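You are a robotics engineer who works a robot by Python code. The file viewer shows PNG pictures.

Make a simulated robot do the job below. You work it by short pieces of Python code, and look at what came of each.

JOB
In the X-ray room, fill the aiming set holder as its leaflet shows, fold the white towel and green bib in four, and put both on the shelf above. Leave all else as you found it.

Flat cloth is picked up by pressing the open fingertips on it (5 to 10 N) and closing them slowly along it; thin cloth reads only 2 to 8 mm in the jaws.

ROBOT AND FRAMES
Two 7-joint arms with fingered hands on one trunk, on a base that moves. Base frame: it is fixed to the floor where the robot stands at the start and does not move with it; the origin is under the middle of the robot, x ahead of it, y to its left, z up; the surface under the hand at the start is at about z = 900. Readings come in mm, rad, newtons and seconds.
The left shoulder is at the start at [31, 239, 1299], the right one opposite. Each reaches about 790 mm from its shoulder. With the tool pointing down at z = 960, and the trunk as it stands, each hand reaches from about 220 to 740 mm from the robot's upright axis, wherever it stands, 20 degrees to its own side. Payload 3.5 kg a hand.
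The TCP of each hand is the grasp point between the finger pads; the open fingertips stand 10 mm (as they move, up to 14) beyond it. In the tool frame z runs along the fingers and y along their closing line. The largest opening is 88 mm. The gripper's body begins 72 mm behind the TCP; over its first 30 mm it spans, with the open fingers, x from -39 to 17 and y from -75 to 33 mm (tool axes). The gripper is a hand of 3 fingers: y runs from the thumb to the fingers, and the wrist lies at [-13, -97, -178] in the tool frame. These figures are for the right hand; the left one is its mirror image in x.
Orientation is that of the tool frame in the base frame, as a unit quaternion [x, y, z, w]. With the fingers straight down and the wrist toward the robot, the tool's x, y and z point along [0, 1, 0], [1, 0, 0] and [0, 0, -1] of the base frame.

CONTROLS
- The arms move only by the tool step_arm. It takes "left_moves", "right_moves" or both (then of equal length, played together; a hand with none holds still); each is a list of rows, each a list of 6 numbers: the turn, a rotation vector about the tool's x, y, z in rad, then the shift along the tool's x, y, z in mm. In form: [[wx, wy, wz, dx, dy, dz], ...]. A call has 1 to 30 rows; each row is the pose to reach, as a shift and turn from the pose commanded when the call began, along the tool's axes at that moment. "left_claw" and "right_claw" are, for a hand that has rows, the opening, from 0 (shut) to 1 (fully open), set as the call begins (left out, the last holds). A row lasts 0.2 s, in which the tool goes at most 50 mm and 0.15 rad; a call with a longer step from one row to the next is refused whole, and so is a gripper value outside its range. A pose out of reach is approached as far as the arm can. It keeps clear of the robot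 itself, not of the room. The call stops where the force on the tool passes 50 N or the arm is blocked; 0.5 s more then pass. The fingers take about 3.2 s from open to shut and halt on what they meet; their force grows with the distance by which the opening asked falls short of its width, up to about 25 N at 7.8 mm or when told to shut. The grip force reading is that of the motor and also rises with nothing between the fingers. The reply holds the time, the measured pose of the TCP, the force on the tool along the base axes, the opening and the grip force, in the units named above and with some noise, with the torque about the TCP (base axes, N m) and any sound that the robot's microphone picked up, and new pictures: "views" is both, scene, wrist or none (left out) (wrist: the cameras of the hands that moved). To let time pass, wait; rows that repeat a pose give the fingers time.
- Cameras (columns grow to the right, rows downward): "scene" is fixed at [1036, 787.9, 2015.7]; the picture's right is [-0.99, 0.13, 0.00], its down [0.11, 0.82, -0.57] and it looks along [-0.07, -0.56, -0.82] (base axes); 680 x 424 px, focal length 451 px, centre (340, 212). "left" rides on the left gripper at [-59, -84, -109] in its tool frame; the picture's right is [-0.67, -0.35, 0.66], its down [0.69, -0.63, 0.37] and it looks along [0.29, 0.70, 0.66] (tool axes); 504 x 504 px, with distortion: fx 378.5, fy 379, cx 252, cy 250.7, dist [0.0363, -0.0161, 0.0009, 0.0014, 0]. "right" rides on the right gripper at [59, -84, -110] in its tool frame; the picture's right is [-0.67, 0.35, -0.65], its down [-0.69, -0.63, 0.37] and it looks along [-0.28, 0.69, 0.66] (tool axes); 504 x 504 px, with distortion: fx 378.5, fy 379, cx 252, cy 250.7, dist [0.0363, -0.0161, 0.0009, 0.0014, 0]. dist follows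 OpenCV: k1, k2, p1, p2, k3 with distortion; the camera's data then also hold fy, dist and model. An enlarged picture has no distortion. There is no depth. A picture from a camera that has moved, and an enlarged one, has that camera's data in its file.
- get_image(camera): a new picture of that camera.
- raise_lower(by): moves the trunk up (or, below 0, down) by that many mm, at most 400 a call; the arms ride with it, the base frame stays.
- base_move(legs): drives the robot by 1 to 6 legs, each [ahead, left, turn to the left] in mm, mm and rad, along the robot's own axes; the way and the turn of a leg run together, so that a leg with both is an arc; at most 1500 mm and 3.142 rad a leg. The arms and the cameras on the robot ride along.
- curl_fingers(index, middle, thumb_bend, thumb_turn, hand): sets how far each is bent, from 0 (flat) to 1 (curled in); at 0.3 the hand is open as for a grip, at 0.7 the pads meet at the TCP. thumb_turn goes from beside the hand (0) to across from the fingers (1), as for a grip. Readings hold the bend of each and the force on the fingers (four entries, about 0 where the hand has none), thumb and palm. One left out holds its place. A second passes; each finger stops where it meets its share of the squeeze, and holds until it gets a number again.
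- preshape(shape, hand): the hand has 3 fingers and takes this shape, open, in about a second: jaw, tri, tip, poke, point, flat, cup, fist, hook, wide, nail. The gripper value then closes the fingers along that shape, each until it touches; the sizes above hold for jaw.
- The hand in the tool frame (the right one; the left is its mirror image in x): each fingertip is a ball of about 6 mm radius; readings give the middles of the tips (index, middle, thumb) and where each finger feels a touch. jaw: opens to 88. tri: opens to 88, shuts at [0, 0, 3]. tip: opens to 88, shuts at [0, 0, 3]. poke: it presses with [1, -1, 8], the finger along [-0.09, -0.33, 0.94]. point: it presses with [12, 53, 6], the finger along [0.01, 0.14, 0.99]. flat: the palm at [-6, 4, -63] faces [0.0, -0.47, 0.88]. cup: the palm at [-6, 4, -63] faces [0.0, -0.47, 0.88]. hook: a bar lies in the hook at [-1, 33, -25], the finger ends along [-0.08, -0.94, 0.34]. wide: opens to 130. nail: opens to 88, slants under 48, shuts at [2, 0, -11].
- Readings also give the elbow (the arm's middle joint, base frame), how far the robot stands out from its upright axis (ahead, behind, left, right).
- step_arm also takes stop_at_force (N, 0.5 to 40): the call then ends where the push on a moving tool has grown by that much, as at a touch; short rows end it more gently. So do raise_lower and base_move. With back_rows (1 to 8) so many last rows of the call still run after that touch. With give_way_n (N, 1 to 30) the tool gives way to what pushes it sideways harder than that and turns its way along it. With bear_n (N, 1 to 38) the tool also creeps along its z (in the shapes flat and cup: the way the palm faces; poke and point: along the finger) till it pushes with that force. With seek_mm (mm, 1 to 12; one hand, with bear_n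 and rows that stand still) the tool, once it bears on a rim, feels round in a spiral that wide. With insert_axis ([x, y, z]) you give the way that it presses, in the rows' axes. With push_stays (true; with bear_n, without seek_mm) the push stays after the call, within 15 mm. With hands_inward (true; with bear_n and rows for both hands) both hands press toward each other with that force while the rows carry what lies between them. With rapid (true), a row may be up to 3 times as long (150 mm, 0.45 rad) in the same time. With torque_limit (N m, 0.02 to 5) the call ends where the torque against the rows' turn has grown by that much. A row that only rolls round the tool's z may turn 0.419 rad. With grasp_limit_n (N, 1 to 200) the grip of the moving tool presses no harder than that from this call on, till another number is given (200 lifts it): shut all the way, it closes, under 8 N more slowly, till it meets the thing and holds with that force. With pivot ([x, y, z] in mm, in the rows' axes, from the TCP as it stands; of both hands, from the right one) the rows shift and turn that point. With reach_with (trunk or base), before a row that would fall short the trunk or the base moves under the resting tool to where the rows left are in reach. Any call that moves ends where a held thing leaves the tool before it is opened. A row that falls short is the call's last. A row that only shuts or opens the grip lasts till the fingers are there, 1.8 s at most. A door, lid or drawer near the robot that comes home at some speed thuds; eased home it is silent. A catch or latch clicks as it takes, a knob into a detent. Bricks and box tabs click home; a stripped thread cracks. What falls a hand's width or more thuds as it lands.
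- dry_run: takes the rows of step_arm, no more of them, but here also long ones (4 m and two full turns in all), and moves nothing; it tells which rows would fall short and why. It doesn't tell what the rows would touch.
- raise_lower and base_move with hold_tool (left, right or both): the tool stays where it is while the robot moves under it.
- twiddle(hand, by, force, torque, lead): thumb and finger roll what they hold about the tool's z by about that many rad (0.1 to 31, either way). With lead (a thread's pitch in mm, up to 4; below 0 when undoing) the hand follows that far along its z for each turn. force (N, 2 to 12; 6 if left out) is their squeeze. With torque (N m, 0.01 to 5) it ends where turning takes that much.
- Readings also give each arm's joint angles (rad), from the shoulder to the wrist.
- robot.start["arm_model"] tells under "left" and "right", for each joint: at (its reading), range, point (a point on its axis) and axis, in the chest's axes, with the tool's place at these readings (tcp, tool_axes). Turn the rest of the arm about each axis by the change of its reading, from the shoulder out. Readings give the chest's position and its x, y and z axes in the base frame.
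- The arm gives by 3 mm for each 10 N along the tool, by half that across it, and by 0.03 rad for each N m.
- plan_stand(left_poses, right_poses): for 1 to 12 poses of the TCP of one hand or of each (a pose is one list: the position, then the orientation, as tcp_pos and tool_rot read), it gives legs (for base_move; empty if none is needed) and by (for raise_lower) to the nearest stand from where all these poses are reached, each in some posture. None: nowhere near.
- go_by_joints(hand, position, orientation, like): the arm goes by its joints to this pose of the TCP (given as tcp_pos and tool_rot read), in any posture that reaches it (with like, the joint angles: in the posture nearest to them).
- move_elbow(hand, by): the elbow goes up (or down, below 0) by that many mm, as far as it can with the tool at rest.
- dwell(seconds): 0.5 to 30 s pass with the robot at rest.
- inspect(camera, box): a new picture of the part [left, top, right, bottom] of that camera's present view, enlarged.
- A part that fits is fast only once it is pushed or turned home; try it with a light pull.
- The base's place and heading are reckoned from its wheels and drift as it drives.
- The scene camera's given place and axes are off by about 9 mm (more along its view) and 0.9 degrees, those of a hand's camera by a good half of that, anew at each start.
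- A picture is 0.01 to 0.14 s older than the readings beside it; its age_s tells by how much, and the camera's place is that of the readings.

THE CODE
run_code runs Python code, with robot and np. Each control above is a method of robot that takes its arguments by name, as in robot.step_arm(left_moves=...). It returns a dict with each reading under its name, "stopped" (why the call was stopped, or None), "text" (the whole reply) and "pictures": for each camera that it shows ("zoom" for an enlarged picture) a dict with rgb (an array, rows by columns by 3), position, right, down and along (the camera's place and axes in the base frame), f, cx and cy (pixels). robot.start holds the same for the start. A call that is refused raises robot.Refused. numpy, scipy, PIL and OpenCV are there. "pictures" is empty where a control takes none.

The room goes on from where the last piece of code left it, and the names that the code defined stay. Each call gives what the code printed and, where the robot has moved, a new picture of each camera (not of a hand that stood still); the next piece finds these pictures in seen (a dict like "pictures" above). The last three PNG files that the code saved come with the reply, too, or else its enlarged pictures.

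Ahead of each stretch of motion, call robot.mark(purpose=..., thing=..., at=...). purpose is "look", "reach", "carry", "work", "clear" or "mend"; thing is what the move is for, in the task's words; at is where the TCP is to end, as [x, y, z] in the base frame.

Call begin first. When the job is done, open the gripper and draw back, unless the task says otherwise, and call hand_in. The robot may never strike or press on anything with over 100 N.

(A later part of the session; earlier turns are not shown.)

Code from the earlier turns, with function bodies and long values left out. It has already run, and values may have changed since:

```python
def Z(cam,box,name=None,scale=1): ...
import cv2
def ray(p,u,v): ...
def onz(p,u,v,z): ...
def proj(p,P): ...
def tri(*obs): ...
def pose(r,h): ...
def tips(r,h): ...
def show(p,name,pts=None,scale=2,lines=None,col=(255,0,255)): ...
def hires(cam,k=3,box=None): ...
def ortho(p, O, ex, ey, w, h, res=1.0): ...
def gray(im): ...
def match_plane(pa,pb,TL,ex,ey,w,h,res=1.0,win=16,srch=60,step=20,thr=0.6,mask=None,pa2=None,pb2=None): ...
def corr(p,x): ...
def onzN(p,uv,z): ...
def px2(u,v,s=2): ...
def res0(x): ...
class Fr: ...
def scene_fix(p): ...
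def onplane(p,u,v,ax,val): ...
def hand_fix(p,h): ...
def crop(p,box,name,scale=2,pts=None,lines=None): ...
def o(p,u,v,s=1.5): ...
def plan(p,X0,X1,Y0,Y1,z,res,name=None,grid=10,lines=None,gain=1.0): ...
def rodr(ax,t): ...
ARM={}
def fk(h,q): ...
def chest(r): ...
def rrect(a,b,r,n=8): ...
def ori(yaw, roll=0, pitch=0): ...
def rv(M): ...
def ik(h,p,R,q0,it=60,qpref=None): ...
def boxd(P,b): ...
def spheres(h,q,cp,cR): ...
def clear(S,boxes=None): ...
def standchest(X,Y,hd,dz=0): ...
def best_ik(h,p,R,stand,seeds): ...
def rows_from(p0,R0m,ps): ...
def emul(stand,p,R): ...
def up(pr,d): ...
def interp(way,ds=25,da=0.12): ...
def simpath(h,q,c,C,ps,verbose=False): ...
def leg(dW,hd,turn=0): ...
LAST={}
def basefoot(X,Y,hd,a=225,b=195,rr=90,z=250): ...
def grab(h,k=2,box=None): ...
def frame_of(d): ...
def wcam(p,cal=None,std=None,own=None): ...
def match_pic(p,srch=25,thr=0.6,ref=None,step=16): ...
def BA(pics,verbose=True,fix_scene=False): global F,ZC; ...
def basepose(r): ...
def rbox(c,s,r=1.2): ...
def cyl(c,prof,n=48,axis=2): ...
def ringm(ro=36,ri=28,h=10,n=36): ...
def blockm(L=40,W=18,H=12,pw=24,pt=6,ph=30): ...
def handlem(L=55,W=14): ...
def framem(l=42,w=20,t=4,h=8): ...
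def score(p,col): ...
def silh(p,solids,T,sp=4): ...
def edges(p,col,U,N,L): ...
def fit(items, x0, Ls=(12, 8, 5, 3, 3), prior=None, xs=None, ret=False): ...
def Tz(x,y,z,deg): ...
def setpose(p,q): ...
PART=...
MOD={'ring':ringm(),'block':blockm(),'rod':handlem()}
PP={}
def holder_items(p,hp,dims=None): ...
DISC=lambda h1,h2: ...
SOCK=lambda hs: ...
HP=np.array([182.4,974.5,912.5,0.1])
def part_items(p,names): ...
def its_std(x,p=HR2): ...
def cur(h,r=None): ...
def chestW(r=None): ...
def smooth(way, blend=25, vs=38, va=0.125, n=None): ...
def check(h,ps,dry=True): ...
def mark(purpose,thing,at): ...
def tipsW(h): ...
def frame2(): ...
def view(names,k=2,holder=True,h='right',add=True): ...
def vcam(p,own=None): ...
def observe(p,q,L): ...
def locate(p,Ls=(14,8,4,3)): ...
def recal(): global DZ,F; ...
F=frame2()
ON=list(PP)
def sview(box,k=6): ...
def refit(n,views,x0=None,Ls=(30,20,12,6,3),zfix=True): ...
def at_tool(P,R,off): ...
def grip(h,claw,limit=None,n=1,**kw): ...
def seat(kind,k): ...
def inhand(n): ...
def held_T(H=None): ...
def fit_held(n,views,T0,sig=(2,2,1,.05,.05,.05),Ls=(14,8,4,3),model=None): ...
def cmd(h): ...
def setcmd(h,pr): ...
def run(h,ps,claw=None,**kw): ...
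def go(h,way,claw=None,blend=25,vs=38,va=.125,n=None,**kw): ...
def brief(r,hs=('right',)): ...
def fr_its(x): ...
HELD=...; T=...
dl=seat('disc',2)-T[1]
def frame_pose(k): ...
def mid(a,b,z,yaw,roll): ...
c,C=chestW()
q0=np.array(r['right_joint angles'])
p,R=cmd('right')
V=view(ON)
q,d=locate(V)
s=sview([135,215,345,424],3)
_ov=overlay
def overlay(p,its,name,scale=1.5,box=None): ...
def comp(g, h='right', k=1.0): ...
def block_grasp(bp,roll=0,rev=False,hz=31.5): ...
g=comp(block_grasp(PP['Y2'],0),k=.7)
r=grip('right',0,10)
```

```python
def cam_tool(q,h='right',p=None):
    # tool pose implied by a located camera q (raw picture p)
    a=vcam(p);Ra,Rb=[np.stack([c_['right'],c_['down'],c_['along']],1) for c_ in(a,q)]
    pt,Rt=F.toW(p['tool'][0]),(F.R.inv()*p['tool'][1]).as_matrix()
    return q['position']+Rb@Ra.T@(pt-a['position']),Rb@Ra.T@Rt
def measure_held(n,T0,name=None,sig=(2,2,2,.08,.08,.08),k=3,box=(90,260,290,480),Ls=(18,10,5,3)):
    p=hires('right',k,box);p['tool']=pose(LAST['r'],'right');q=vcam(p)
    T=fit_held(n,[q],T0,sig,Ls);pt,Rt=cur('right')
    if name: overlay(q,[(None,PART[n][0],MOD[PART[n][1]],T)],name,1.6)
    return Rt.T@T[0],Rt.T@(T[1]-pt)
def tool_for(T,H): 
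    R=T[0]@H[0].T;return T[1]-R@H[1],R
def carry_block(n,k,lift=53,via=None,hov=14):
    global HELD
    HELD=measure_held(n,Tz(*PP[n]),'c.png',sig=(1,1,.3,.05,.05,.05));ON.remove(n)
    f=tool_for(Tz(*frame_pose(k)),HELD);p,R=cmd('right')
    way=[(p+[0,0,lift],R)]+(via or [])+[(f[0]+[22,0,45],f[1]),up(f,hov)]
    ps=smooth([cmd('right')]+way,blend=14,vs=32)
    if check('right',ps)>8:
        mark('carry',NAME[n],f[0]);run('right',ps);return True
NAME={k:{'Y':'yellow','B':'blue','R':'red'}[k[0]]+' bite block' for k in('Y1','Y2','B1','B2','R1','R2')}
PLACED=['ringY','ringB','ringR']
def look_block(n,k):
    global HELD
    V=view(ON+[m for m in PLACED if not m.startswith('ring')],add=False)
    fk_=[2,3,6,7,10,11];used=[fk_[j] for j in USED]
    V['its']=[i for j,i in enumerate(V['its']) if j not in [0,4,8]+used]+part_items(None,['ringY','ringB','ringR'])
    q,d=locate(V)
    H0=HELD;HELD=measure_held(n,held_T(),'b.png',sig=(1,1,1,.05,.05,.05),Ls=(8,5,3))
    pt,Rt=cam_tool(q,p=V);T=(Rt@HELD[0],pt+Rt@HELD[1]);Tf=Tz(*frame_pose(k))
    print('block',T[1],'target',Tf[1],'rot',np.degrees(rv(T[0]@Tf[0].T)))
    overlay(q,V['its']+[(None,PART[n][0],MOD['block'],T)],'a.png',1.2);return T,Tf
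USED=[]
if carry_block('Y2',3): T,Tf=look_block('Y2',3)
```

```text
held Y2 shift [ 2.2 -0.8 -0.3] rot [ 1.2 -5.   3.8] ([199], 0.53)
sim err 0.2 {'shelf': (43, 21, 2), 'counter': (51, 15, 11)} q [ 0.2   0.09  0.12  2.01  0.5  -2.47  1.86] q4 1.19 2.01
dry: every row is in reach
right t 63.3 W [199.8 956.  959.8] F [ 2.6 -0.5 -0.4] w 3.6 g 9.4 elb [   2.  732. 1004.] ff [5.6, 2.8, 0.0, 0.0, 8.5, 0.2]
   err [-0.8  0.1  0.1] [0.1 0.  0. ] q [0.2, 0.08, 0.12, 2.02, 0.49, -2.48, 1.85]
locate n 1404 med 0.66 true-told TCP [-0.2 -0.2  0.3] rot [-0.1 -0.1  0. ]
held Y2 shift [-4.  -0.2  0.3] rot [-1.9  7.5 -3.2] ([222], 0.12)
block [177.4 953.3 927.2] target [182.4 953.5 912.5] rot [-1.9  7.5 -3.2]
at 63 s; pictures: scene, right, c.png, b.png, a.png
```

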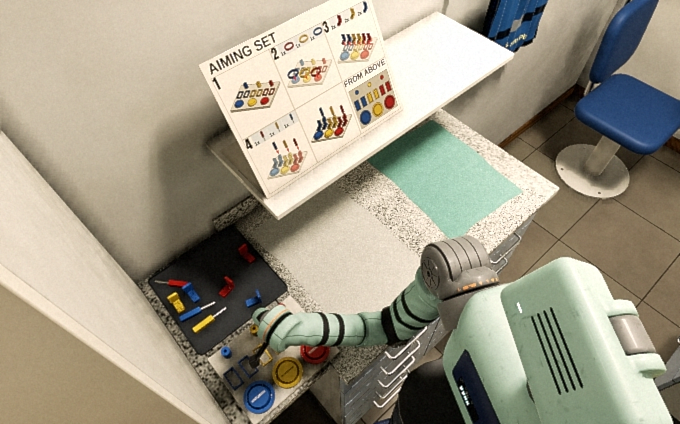

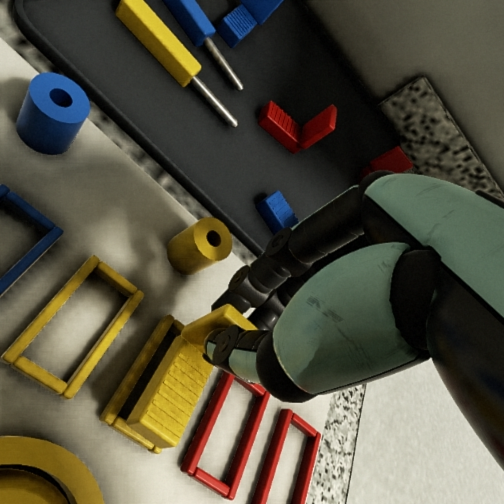

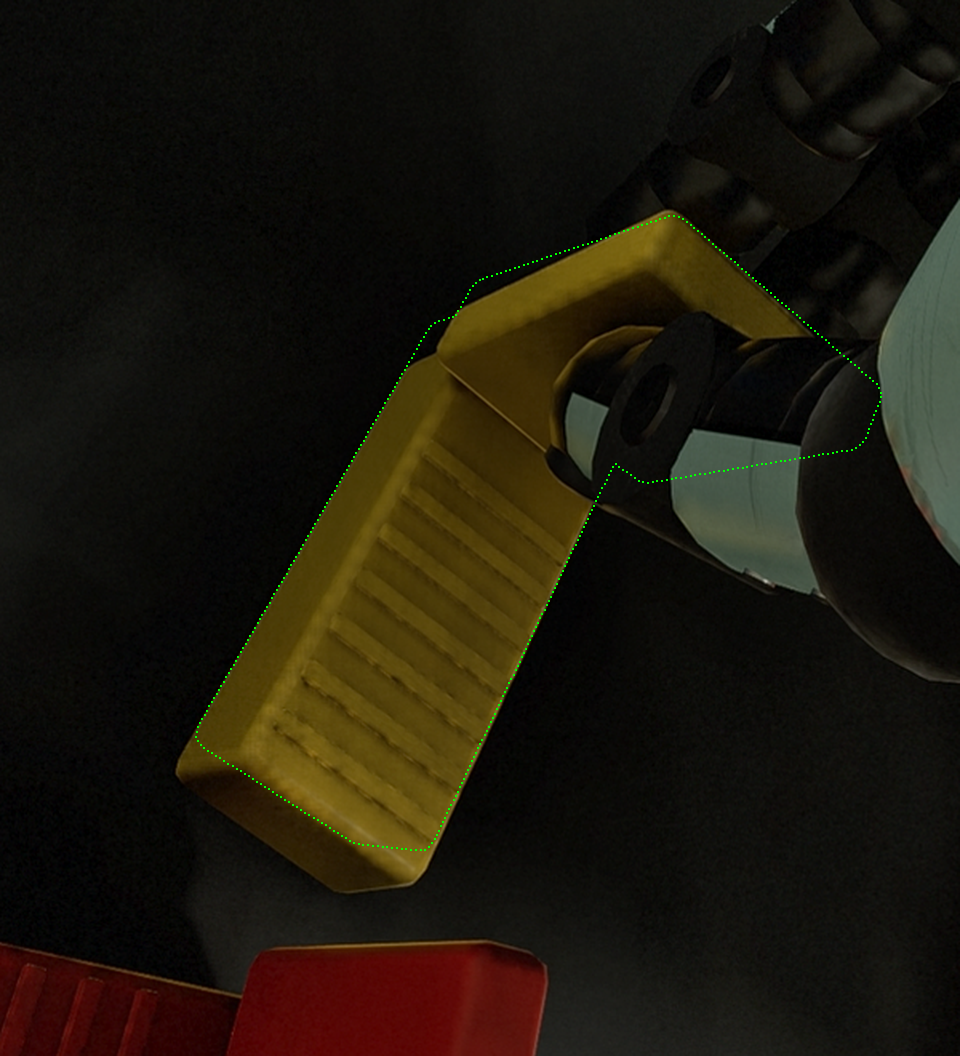

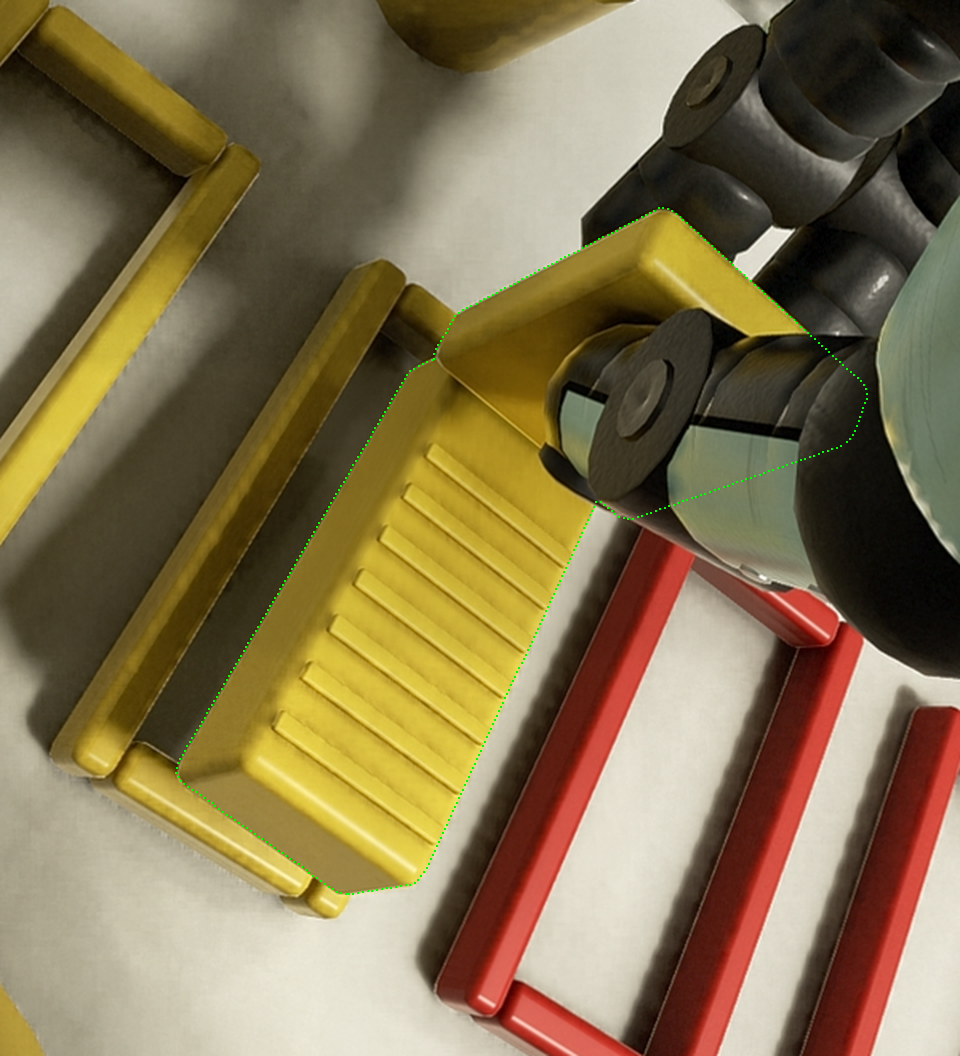

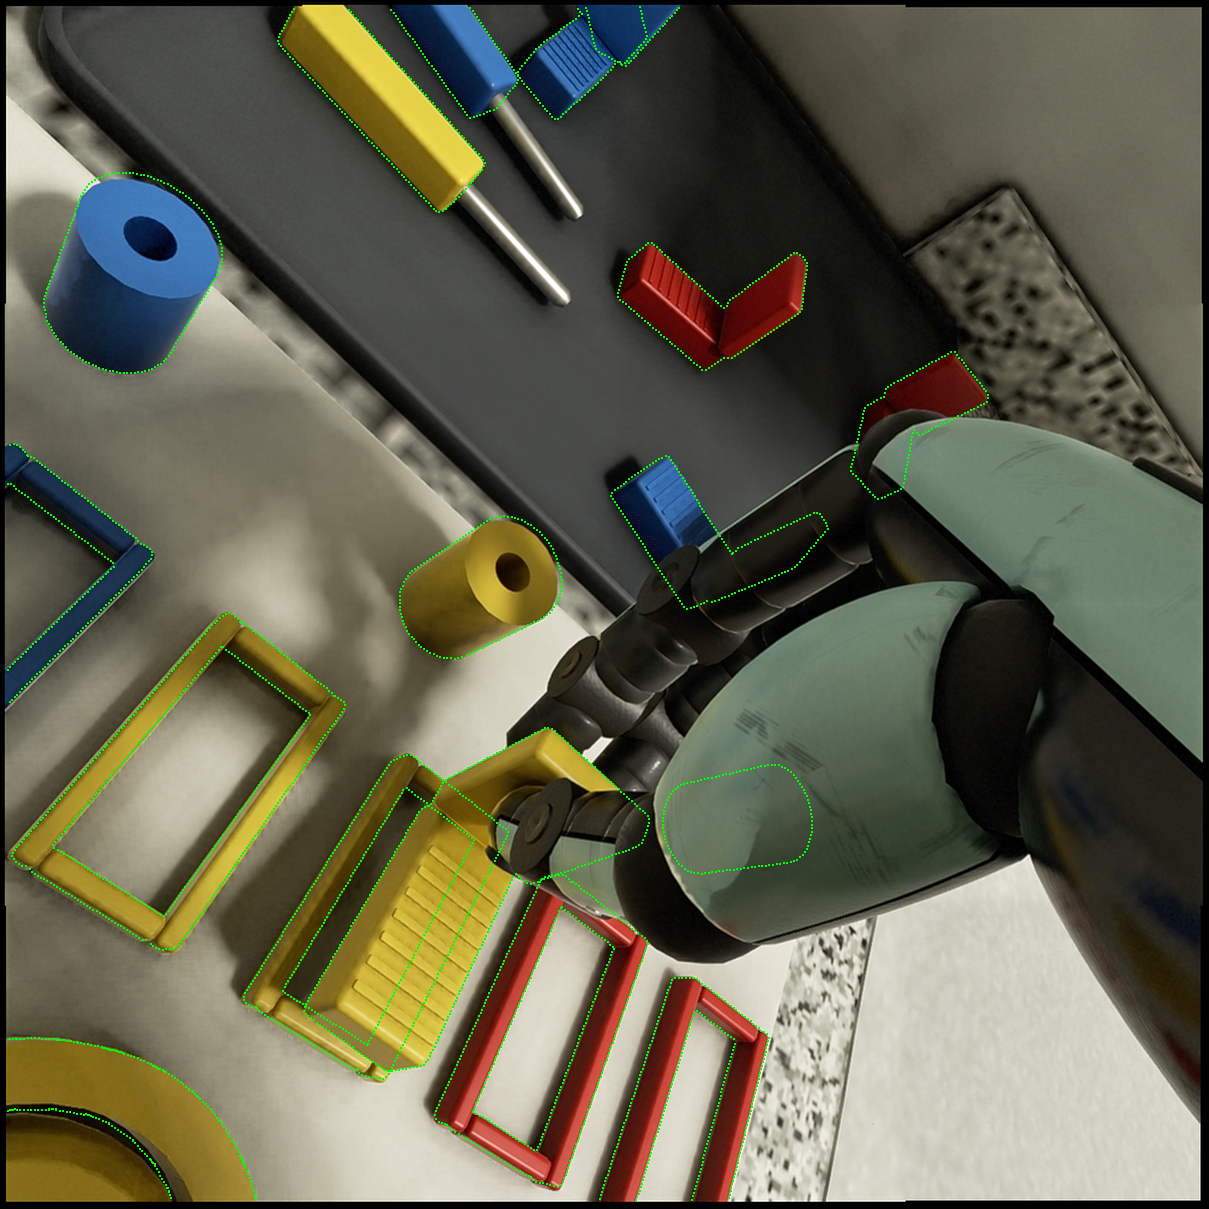

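```python
def place(T,Tf,above=10.5,press=0.6,f=6):
    pc,Rc=cmd('right');dR=Tf[0]@T[0].T
    R=dR@Rc;p=Tf[1]+dR@(pc-T[1])
    r=go('right',[(p+[0,0,above],R)],vs=8,va=.06,n=3)
    r=go('right',[(p+[0,0,-press],R)],vs=4,stop_at_force=f)
    print('final z above target',(cur('right')[0]-p));return r
HELD_BLOCK=HELD
r=place(T,Tf)
Z('right',[90,240,310,480],'a.png',2)
```

```text
right t 64.4 W [200.8 956.5 958.8] F [ 3.1 -0.6 -0.3] w 3.6 g 10.0 elb [  17.  699. 1002.] ff [5.6, 2.8, 0.0, 0.0, 8.3, 0.1]
   err [-0.2  0.4  0.4] [ 0.1 -0.1 -0.1] q [0.12, 0.19, -0.02, 2.07, 0.4, -2.33, 1.87]
right t 65.6 W [200.7 956.7 947.5] F [ 3.4 -0.   0.7] w 3.6 g 10.1 elb [  18.  693. 1002.] ff [5.6, 2.9, 0.0, 0.1, 8.4, 0.0]
   err [-0.4  0.6  0.2] [ 0.1 -0.1 -0. ] q [0.1, 0.2, -0.04, 2.04, 0.38, -2.28, 1.87]
final z above target [-0.4  0.6 -0.4]
at 66 s; pictures: scene, right, a.png
```

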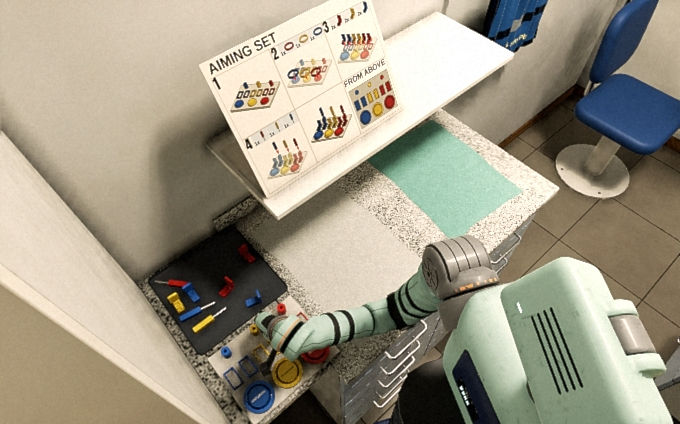

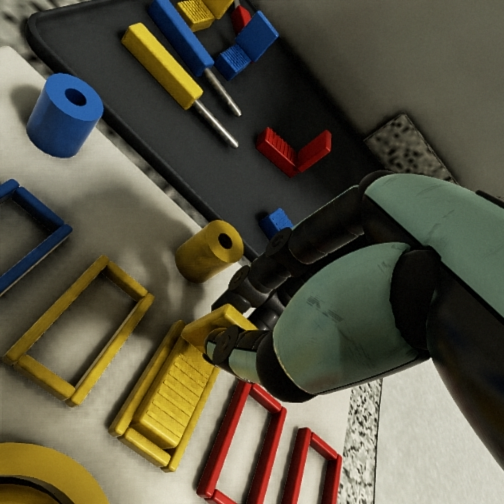

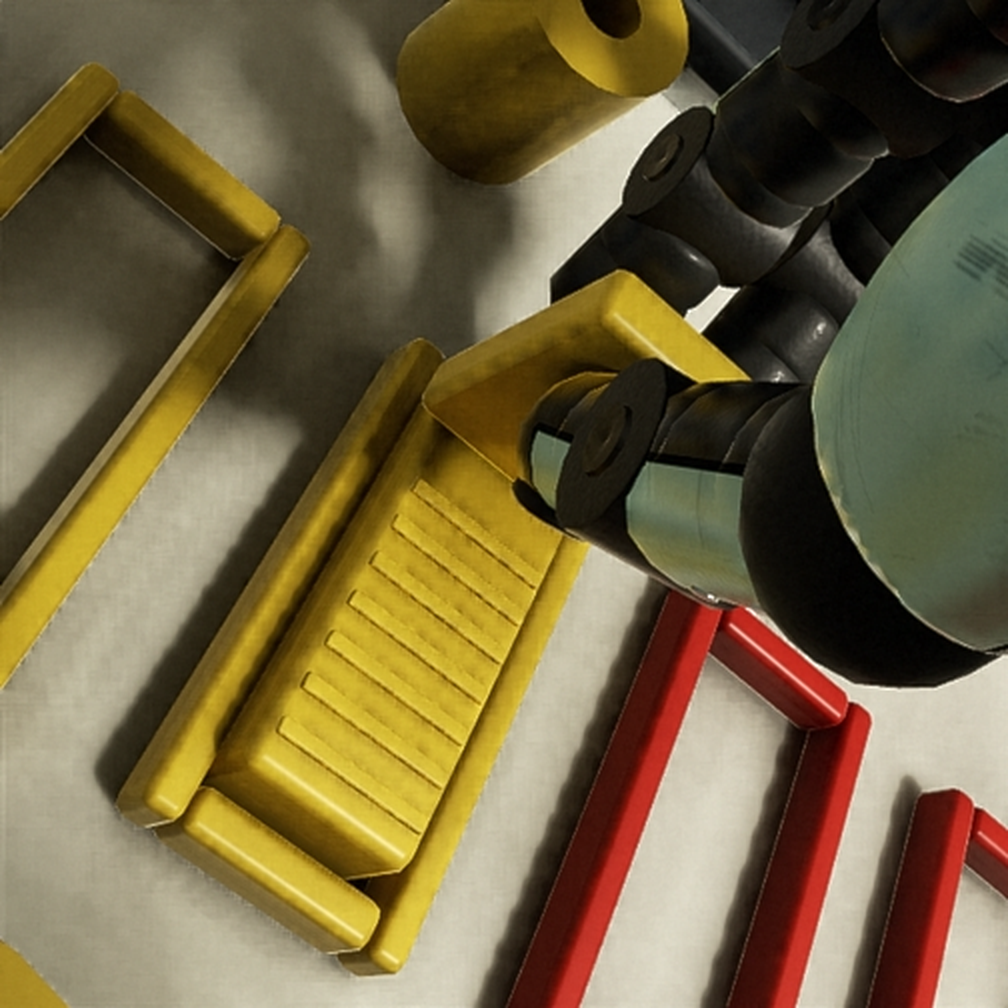

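```python
def score(p,col):
    k='sc_'+col
    if k not in p:
        im=p['rgb'].astype(np.float32);R_,G_,B_=im[...,0],im[...,1],im[...,2]
        s={'b':B_-R_,'r':R_-1.6*G_+0.5*B_,'y':np.minimum(G_,R_)-1.15*B_}[col]
        s=cv2.GaussianBlur(s,(0,0),0.9)
        loc=cv2.GaussianBlur(cv2.dilate(s,np.ones((15,15))),(0,0),6)
        p[k]=s*np.clip(45/np.maximum(loc,1),1,3.5)
    return p[k]
def release_to(n_old,k_old,g,via,name,claw=0.25,hov=26):
    PP[n_old]=frame_pose(k_old);PLACED.append(n_old);USED.append(k_old)
    p,R=cmd('right');way=[(p+[0,0,30],R)]+via+[up(g,hov)]
    ps=smooth([cmd('right')]+way,blend=15)
    if check('right',ps)>8:
        mark('clear',NAME[n_old],p+[0,0,30]);grip('right',claw)
        mark('reach',name,g[0]);run('right',ps);look_tray();return True
def look_tray():
    global V,q,s
    V=view(ON,add=False);q,d=locate(V);overlay(q,part_items(None,list(PP)),'a.png',1.0)
    s=sview([135,215,345,424],3);overlay(s,part_items(None,list(PP)),'b.png',1.6)
    c,C=chestW();print('clear',clear(spheres('right',np.array(LAST['r']['right_joint angles']),c,C)))
g=block_grasp(PP['R1'],-10)
release_to('Y2',3,g,[(np.array([350,900,976.]),ori(3,-9))],NAME['R1'])
```

```text
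sim err 0.3 {'counter': (49, 15, 0), 'shelf': (32, 3, 9), 'leaflet': (57, 3, 9)} q [ 0.26  0.76  0.21  1.42  0.67 -1.79  1.31] q4 1.42 2.07
dry: every row is in reach
right t 67.0 W [200.6 956.6 947.6] F [ 3.5 -0.1  0.7] w 21.8 g 0.1 elb [  18.  693. 1002.] ff [0.0, 0.0, 0.0, 0.1, 0.0, 0.1]
   tips [[5.6, 17.1, 3.7], [-10.1, 17.0, 3.3], [0.5, -17.6, 2.9]]
right t 70.1 W [451.2 868.2 964.2] F [ 1.5 -1.1  0.1] w 21.9 g 0.0 elb [ 170.  662. 1092.] ff [0.0, 0.1, 0.0, 0.0, 0.0, 0.1]
   err [-0.5  0.  -0.7] [ 0.3  0.3 -0.2] q [0.25, 0.76, 0.22, 1.43, 0.68, -1.8, 1.32]
locate n 142 med 0.12 true-told TCP [-0.1  0.2  0.5] rot [ 0.  -0.   0.1]
clear (29, 'shelf', 3)
at 70 s; pictures: scene, right, a.png, b.png
```

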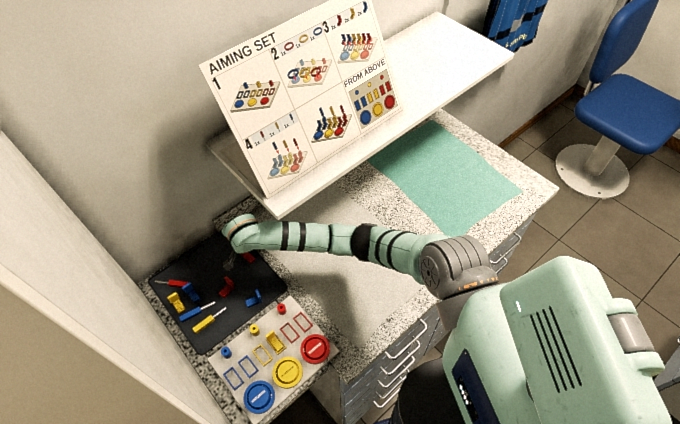

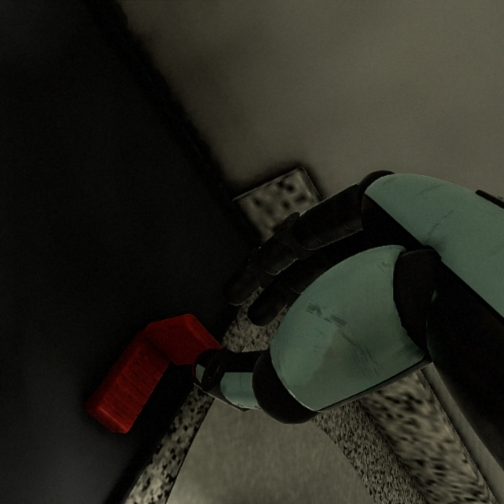

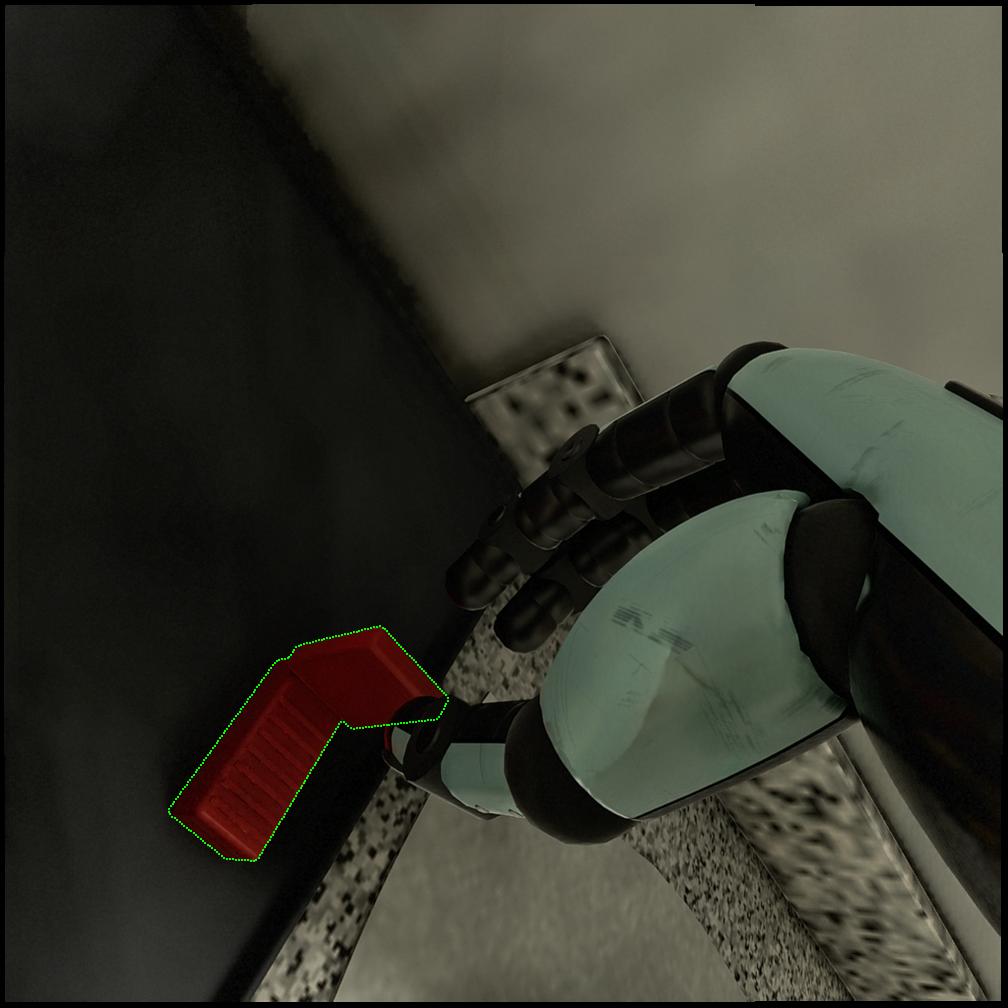

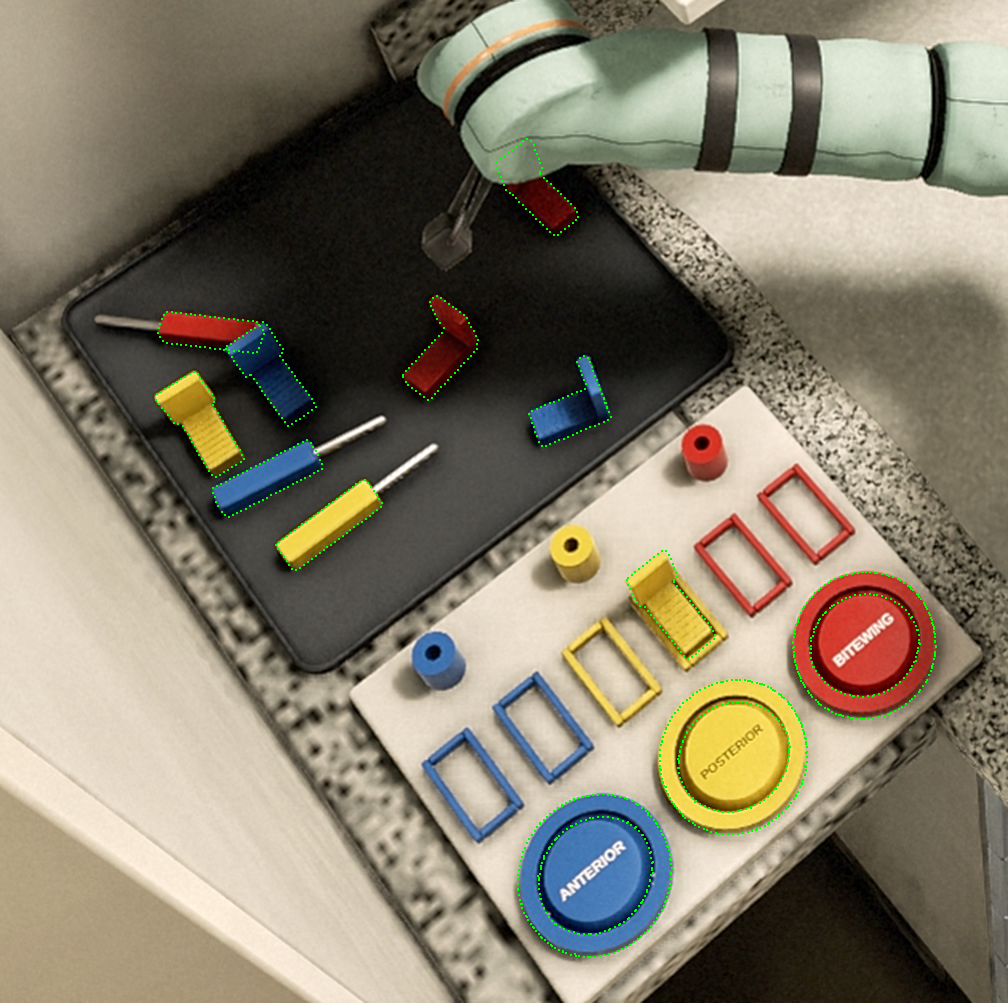

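```python
def block_grasp(bp,roll=0,rev=False,hz=31.5):
    Rm,t=Tz(*bp);P=t+Rm@[17,0,hz];R=ori(bp[3]+(180 if rev else 0),roll);return at_tool(P,R,[-1.7,-1.0,3])
def pick_block(n,roll,rev=False):
    g=comp(block_grasp(PP[n],roll,rev),k=.7)
    go('right',[g],vs=14);r=grip('right',0,10);print(r.get('right_touch'))
    return 1.5<r['right_width']<8 and r['right_grip_force']>6
def carry_block(n,k,lift=53,via=None,hov=14,dx=22):
    global HELD
    HELD=measure_held(n,Tz(*PP[n]),'c.png',sig=(1,1,.5,.03,.03,.03),Ls=(30,18,10,5,3))
    f=tool_for(Tz(*frame_pose(k)),HELD);p,R=cmd('right')
    way=[(p+[0,0,lift],R)]+(via or [])+[(f[0]+[dx,0,45],f[1]),up(f,hov)]
    ps=smooth([cmd('right')]+way,blend=14,vs=32)
    if check('right',ps)>8:
        ON.remove(n);mark('carry',NAME[n],f[0]);run('right',ps);return True
if pick_block('R1',-10):
    if carry_block('R1',5,lift=24,via=[(np.array([330,868,988.]),ori(2,-10))],dx=8): T,Tf=look_block('R1',5)
```

```text
right t 71.9 W [452.3 867.7 939.1] F [ 2.9 -0.7  0.8] w 21.9 g 0.0 elb [ 166.  661. 1089.] ff [0.0, 0.0, 0.0, 0.0, 0.0, 0.0]
   err [-0.4 -0.5 -0.4] [ 0.   0.5 -0. ] q [0.24, 0.75, 0.18, 1.38, 0.62, -1.71, 1.3]
right t 73.6 W [452.2 868.2 939.3] F [ 2.8 -1.2  2. ] w 0.0 g 10.0 elb [ 167.  662. 1089.] ff [7.2, 3.1, 0.1, 0.1, 10.1, 0.0]
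   tips [[6.2, 4.5, 4.5], [-9.4, 7.4, 3.0], [0.7, -8.1, 3.1]]
[[5.4, 1.6, 3.3], [-9.8, 2.1, 3.2], [0.0, -3.7, 3.2]]
at 74 s; pictures: scene, right
```

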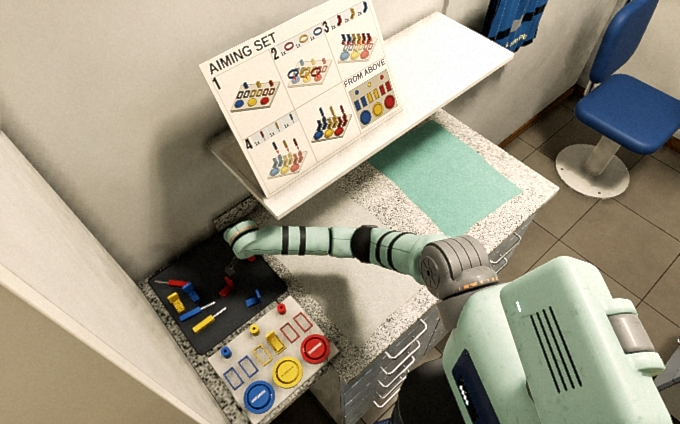

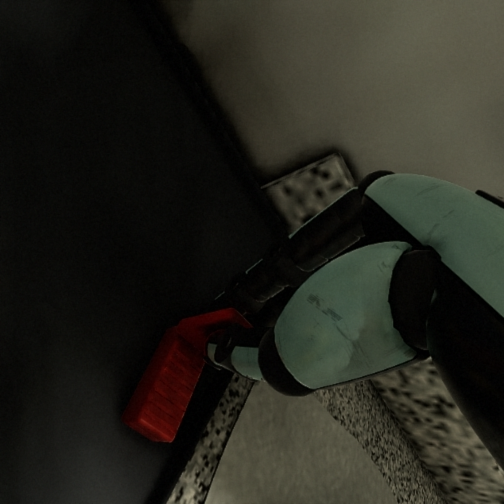

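```python
H=measure_held('R1',Tz(*PP['R1']),'c.png',sig=(3,3,2,.15,.15,.15),Ls=(50,30,18,10,5,3))
```

```text
held R1 shift [-0.4 -2.6 -0.3] rot [-0.2  1.1  6. ] ([258], 0.27)
at 74 s; pictures: c.png
```

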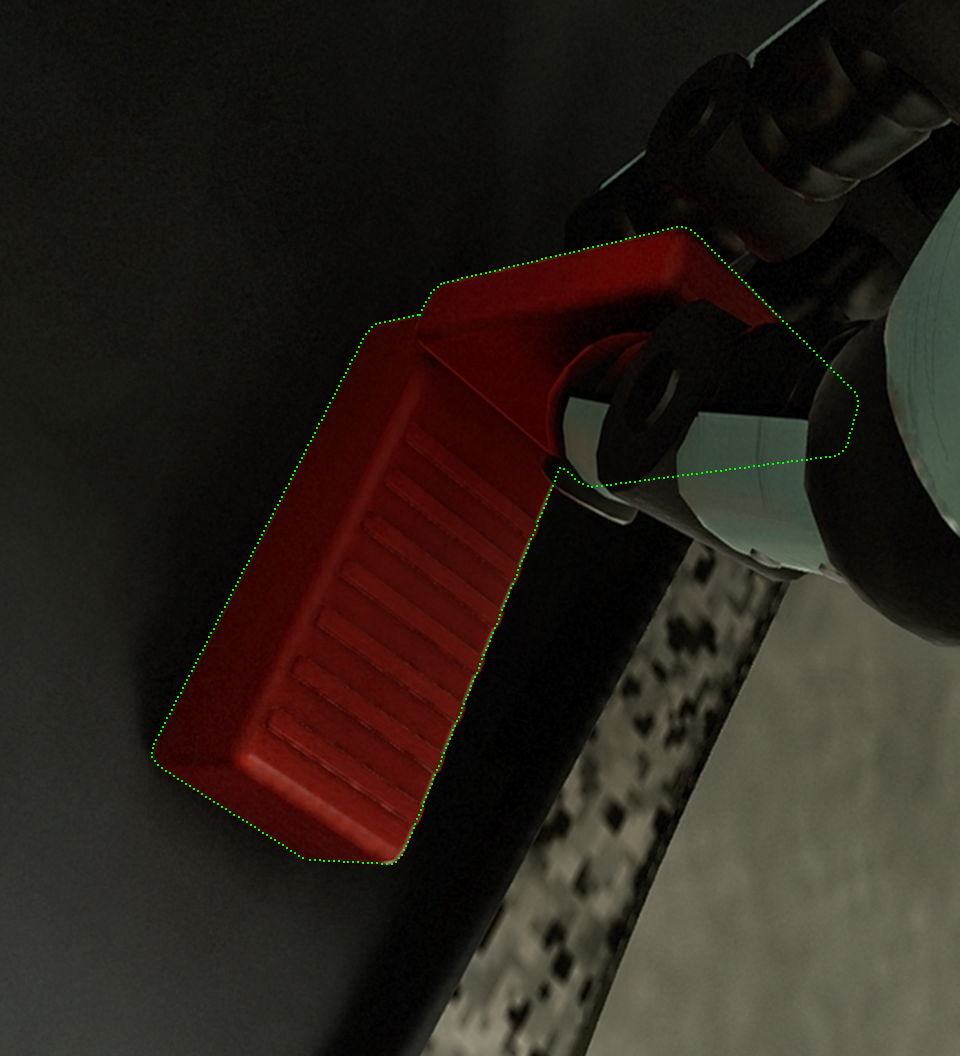

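```python
def pick_block(n,roll,rev=False):
    g=comp(block_grasp(PP[n],roll,rev),k=.7)
    go('right',[g],vs=14);r=grip('right',0,10);print(r.get('right_touch'))
    t=np.array(r.get('right_touch',[[0,0,0]]*3),float)
    return len(t)==3 and 4<t[:2,1].mean()-t[2,1]<9 and r['right_grip_force']>6
def carry_block(n,k,lift=53,via=None,hov=14,dx=22):
    global HELD
    HELD=measure_held(n,Tz(*PP[n]),'c.png',sig=(3,3,1,.1,.1,.15),Ls=(50,30,18,10,5,3))
    f=tool_for(Tz(*frame_pose(k)),HELD);p,R=cmd('right')
    way=[(p+[0,0,lift],R)]+(via or [])+[(f[0]+[dx,0,45],f[1]),up(f,hov)]
    ps=smooth([cmd('right')]+way,blend=14,vs=32)
    if check('right',ps)>8:
        ON.remove(n);mark('carry',NAME[n],f[0]);run('right',ps);return True
def look_block(n,k):
    global HELD
    V=view(ON+[m for m in PLACED if not m.startswith('ring')],add=False)
    fk_=[2,3,6,7,10,11];used=[fk_[j] for j in USED]
    V['its']=[i for j,i in enumerate(V['its']) if j not in [0,4,8]+used]+part_items(None,['ringY','ringB','ringR'])
    q,d=locate(V)
    H0=HELD;HELD=measure_held(n,held_T(),'b.png',sig=(2,2,2,.1,.1,.1),Ls=(14,8,5,3))
    pt,Rt=cam_tool(q,p=V);T=(Rt@HELD[0],pt+Rt@HELD[1]);Tf=Tz(*frame_pose(k))
    print('block',T[1],'target',Tf[1],'rot',np.degrees(rv(T[0]@Tf[0].T)))
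    overlay(q,V['its']+[(None,PART[n][0],MOD['block'],T)],'a.png',1.2);return T,Tf
if carry_block('R1',5,lift=24,via=[(np.array([330,868,988.]),ori(0,-10))],dx=8): T,Tf=look_block('R1',5)
```

```text
held R1 shift [-0.4 -2.6 -0.2] rot [-0.2  1.1  6.1] ([258], 0.29)
sim err 0.1 {'shelf': (27, 3, 3), 'leaflet': (56, 3, 1), 'counter': (43, 15, 10)} q [ 0.03  0.13  0.08  2.18  0.47 -2.6   1.86] q4 1.39 2.2
dry: every row is in reach
right t 76.3 W [200.2 872.5 962.5] F [1.4 1.4 0.9] w 0.0 g 10.4 elb [ -7. 677. 996.] ff [7.4, 3.4, 0.0, 0.1, 10.7, 0.0]
   err [-0.6  0.1  0.9] [ 0.  -0.  -0.2] q [0.03, 0.13, 0.09, 2.19, 0.48, -2.61, 1.86]
locate n 763 med 0.48 true-told TCP [-0.2  0.1  0.5] rot [-0.2 -0.  -0. ]
held R1 shift [-1.9 -0.   0.5] rot [-0.2  4.  -1.1] ([254], 0.3)
block [179.9 869.7 928.3] target [182.6 869.6 912.5] rot [-0.4  3.9 -1.4]
at 76 s; pictures: scene, right, c.png, b.png, a.png
```

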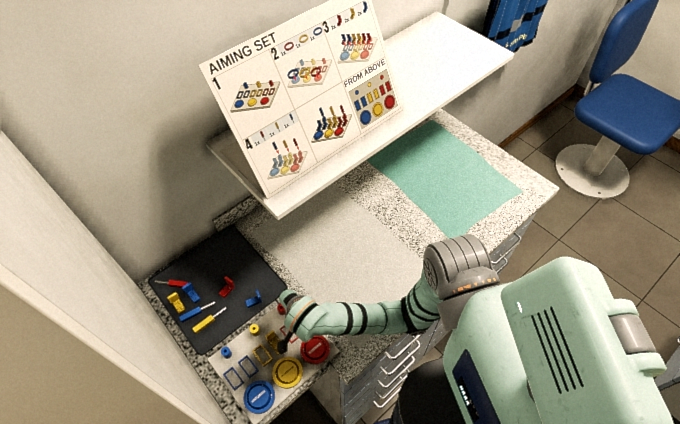

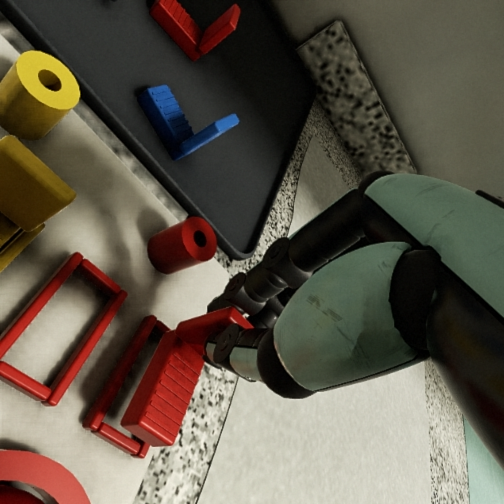

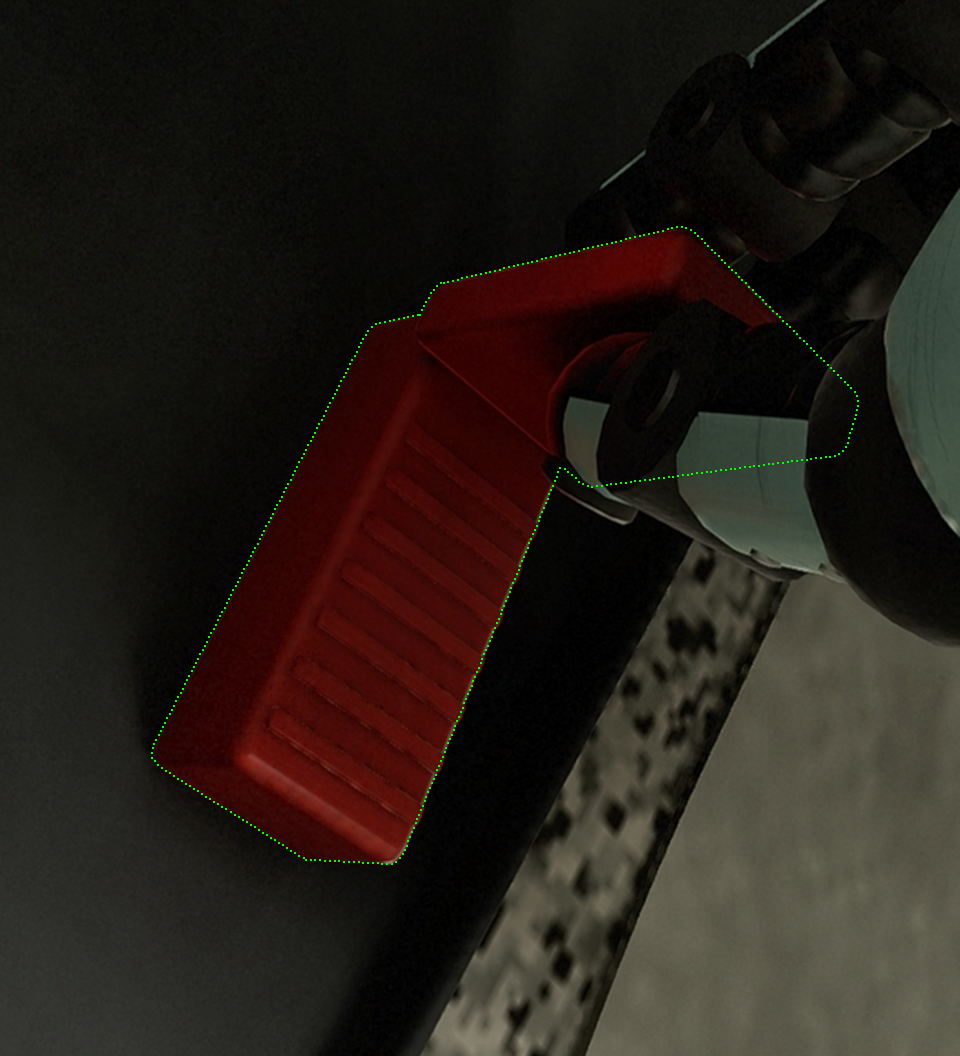

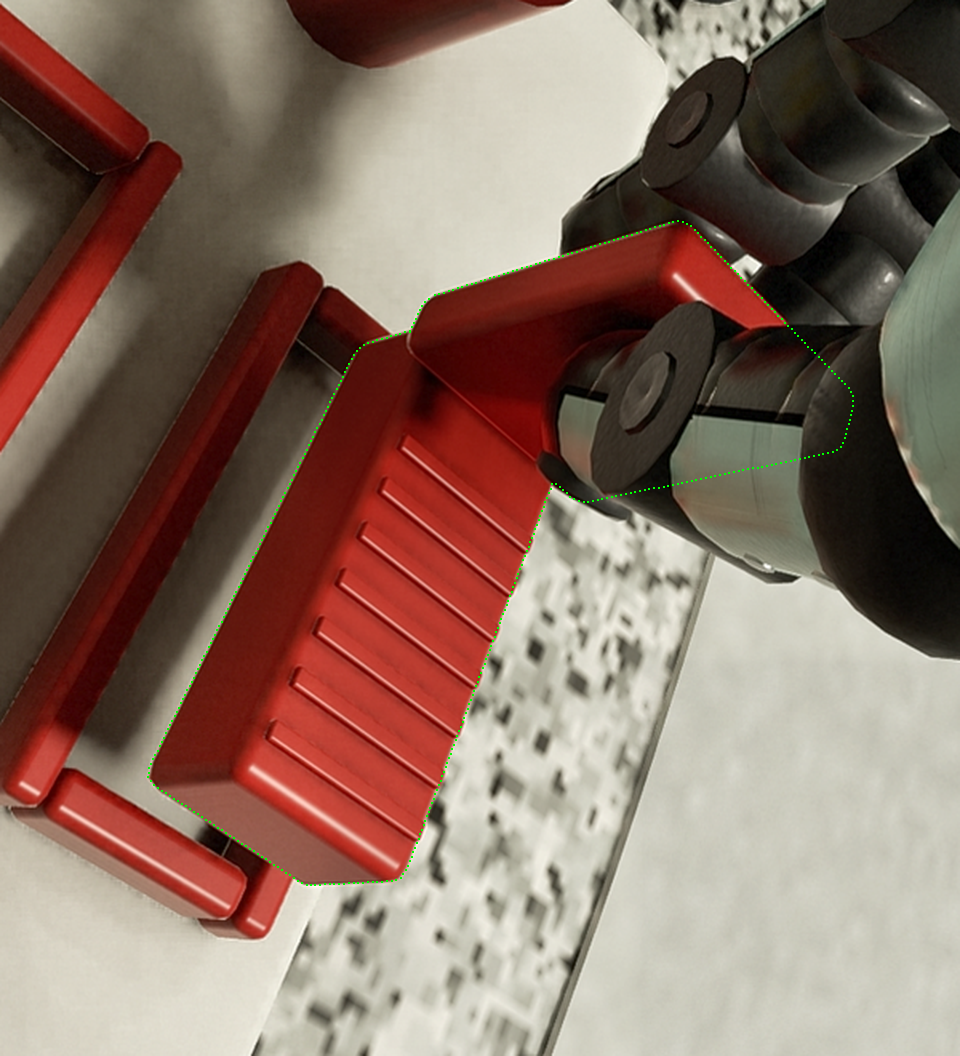

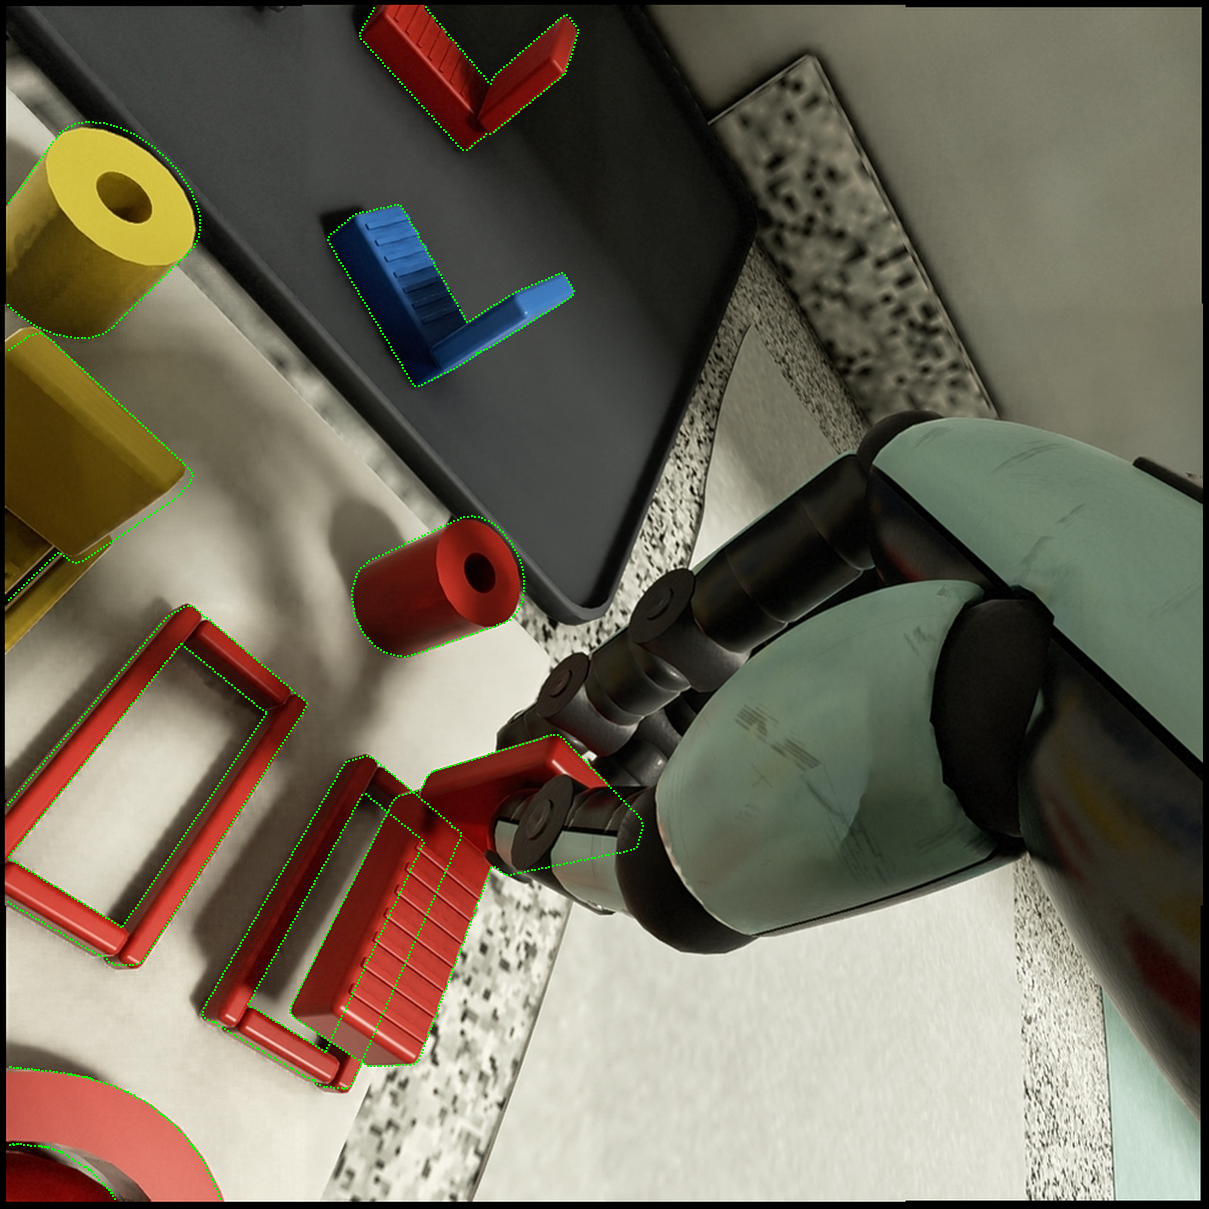

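```python
r=place(T,Tf)
Z('right',[90,240,310,480],'a.png',1.5)
p,R=cmd('right');c,C=chestW();q0=np.array(r['right_joint angles'])
for n,k,roll in [('R2',4,0),('R2',4,10),('B2',0,24),('B2',0,32)]:
    g=block_grasp(PP[n],roll);f=block_grasp(frame_pose(k),roll)
    y1=PP[n][3];y2=0
    way=[(p,R),(p+[0,0,30],R),mid((p,R),g,980,y1/2,roll),up(g,28),g,up(g,46),mid(g,f,995,(y1+y2)/2,roll),up(f,45),f]
    ps=smooth(way);q,e,w,Q=simpath('right',q0,c,C,ps)
    m=np.minimum(Q-ARM['right']['rng'][:,0],ARM['right']['rng'][:,1]-Q).min(0)
    with np.printoptions(precision=2): print(n,roll,e,w,'margins',m)
    print(robot.dry_run(right_moves=rows_from(p,R,way[1:]))['text'].split('\n')[0])
```

```text
right t 77.8 W [200.2 872.6 957.9] F [2.5 1.  1.5] w 0.0 g 9.8 elb [  2. 656. 997.] ff [7.7, 3.3, 0.0, 0.0, 10.9, 0.0]
   err [-0.9  0.1  0.2] [ 0.3  0.3 -0.1] q [-0.02, 0.19, 0.01, 2.2, 0.43, -2.53, 1.89]
STOPPED: stopped in row 5 (right hand): the force on the tool changed by as much as was asked; the commanded pose now lies on the row's line, as far along as the tool got
right t 79.2 W [200.9 872.8 954.1] F [ 2.1 -0.   2. ] w 0.2 g 9.6 elb [  1. 654. 998.] ff [8.1, 3.2, 0.0, 0.0, 11.5, 0.0]
  > stopped in row 5 (right hand): the force on the tool changed by as much as was asked; the commanded pose now lies on the row's line, as far along as the tool got
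   err [-0.1  0.4  7.5] [ 0.3  0.3 -0.1] q [-0.03, 0.2, 0.01, 2.19, 0.42, -2.51, 1.89]
final z above target [-0.1  0.4  6.9]
R2 0 0.3 {'counter': (44, 15, 0), 'cupboard': (43, 3, 11)} margins [1.15 0.49 1.87 0.31 2.34 0.24 0.23]
every row is in reach
R2 10 0.1 {'counter': (44, 15, 0), 'cupboard': (50, 3, 12)} margins [1.05 0.52 1.96 0.23 2.32 0.27 0.21]
every row is in reach
B2 24 0.2 {'counter': (43, 15, 1), 'cupboard': (23, 4, 29)} margins [1.15 0.05 1.25 0.29 1.94 0.28 0.05]
every row is in reach
B2 32 0.2 {'counter': (43, 15, 6), 'cupboard': (41, 4, 28)} margins [1.15 0.05 1.11 0.28 1.65 0.29 0.05]
right hand would fall short: row 6 (row 6: the arm would meet the robot's body; short by 96.0 mm and 0.925 rad; another posture of the arm reaches the last pose; with reach_with the robot looks for a place from which the rows are in reach)
at 79 s; pictures: scene, right, a.png
```

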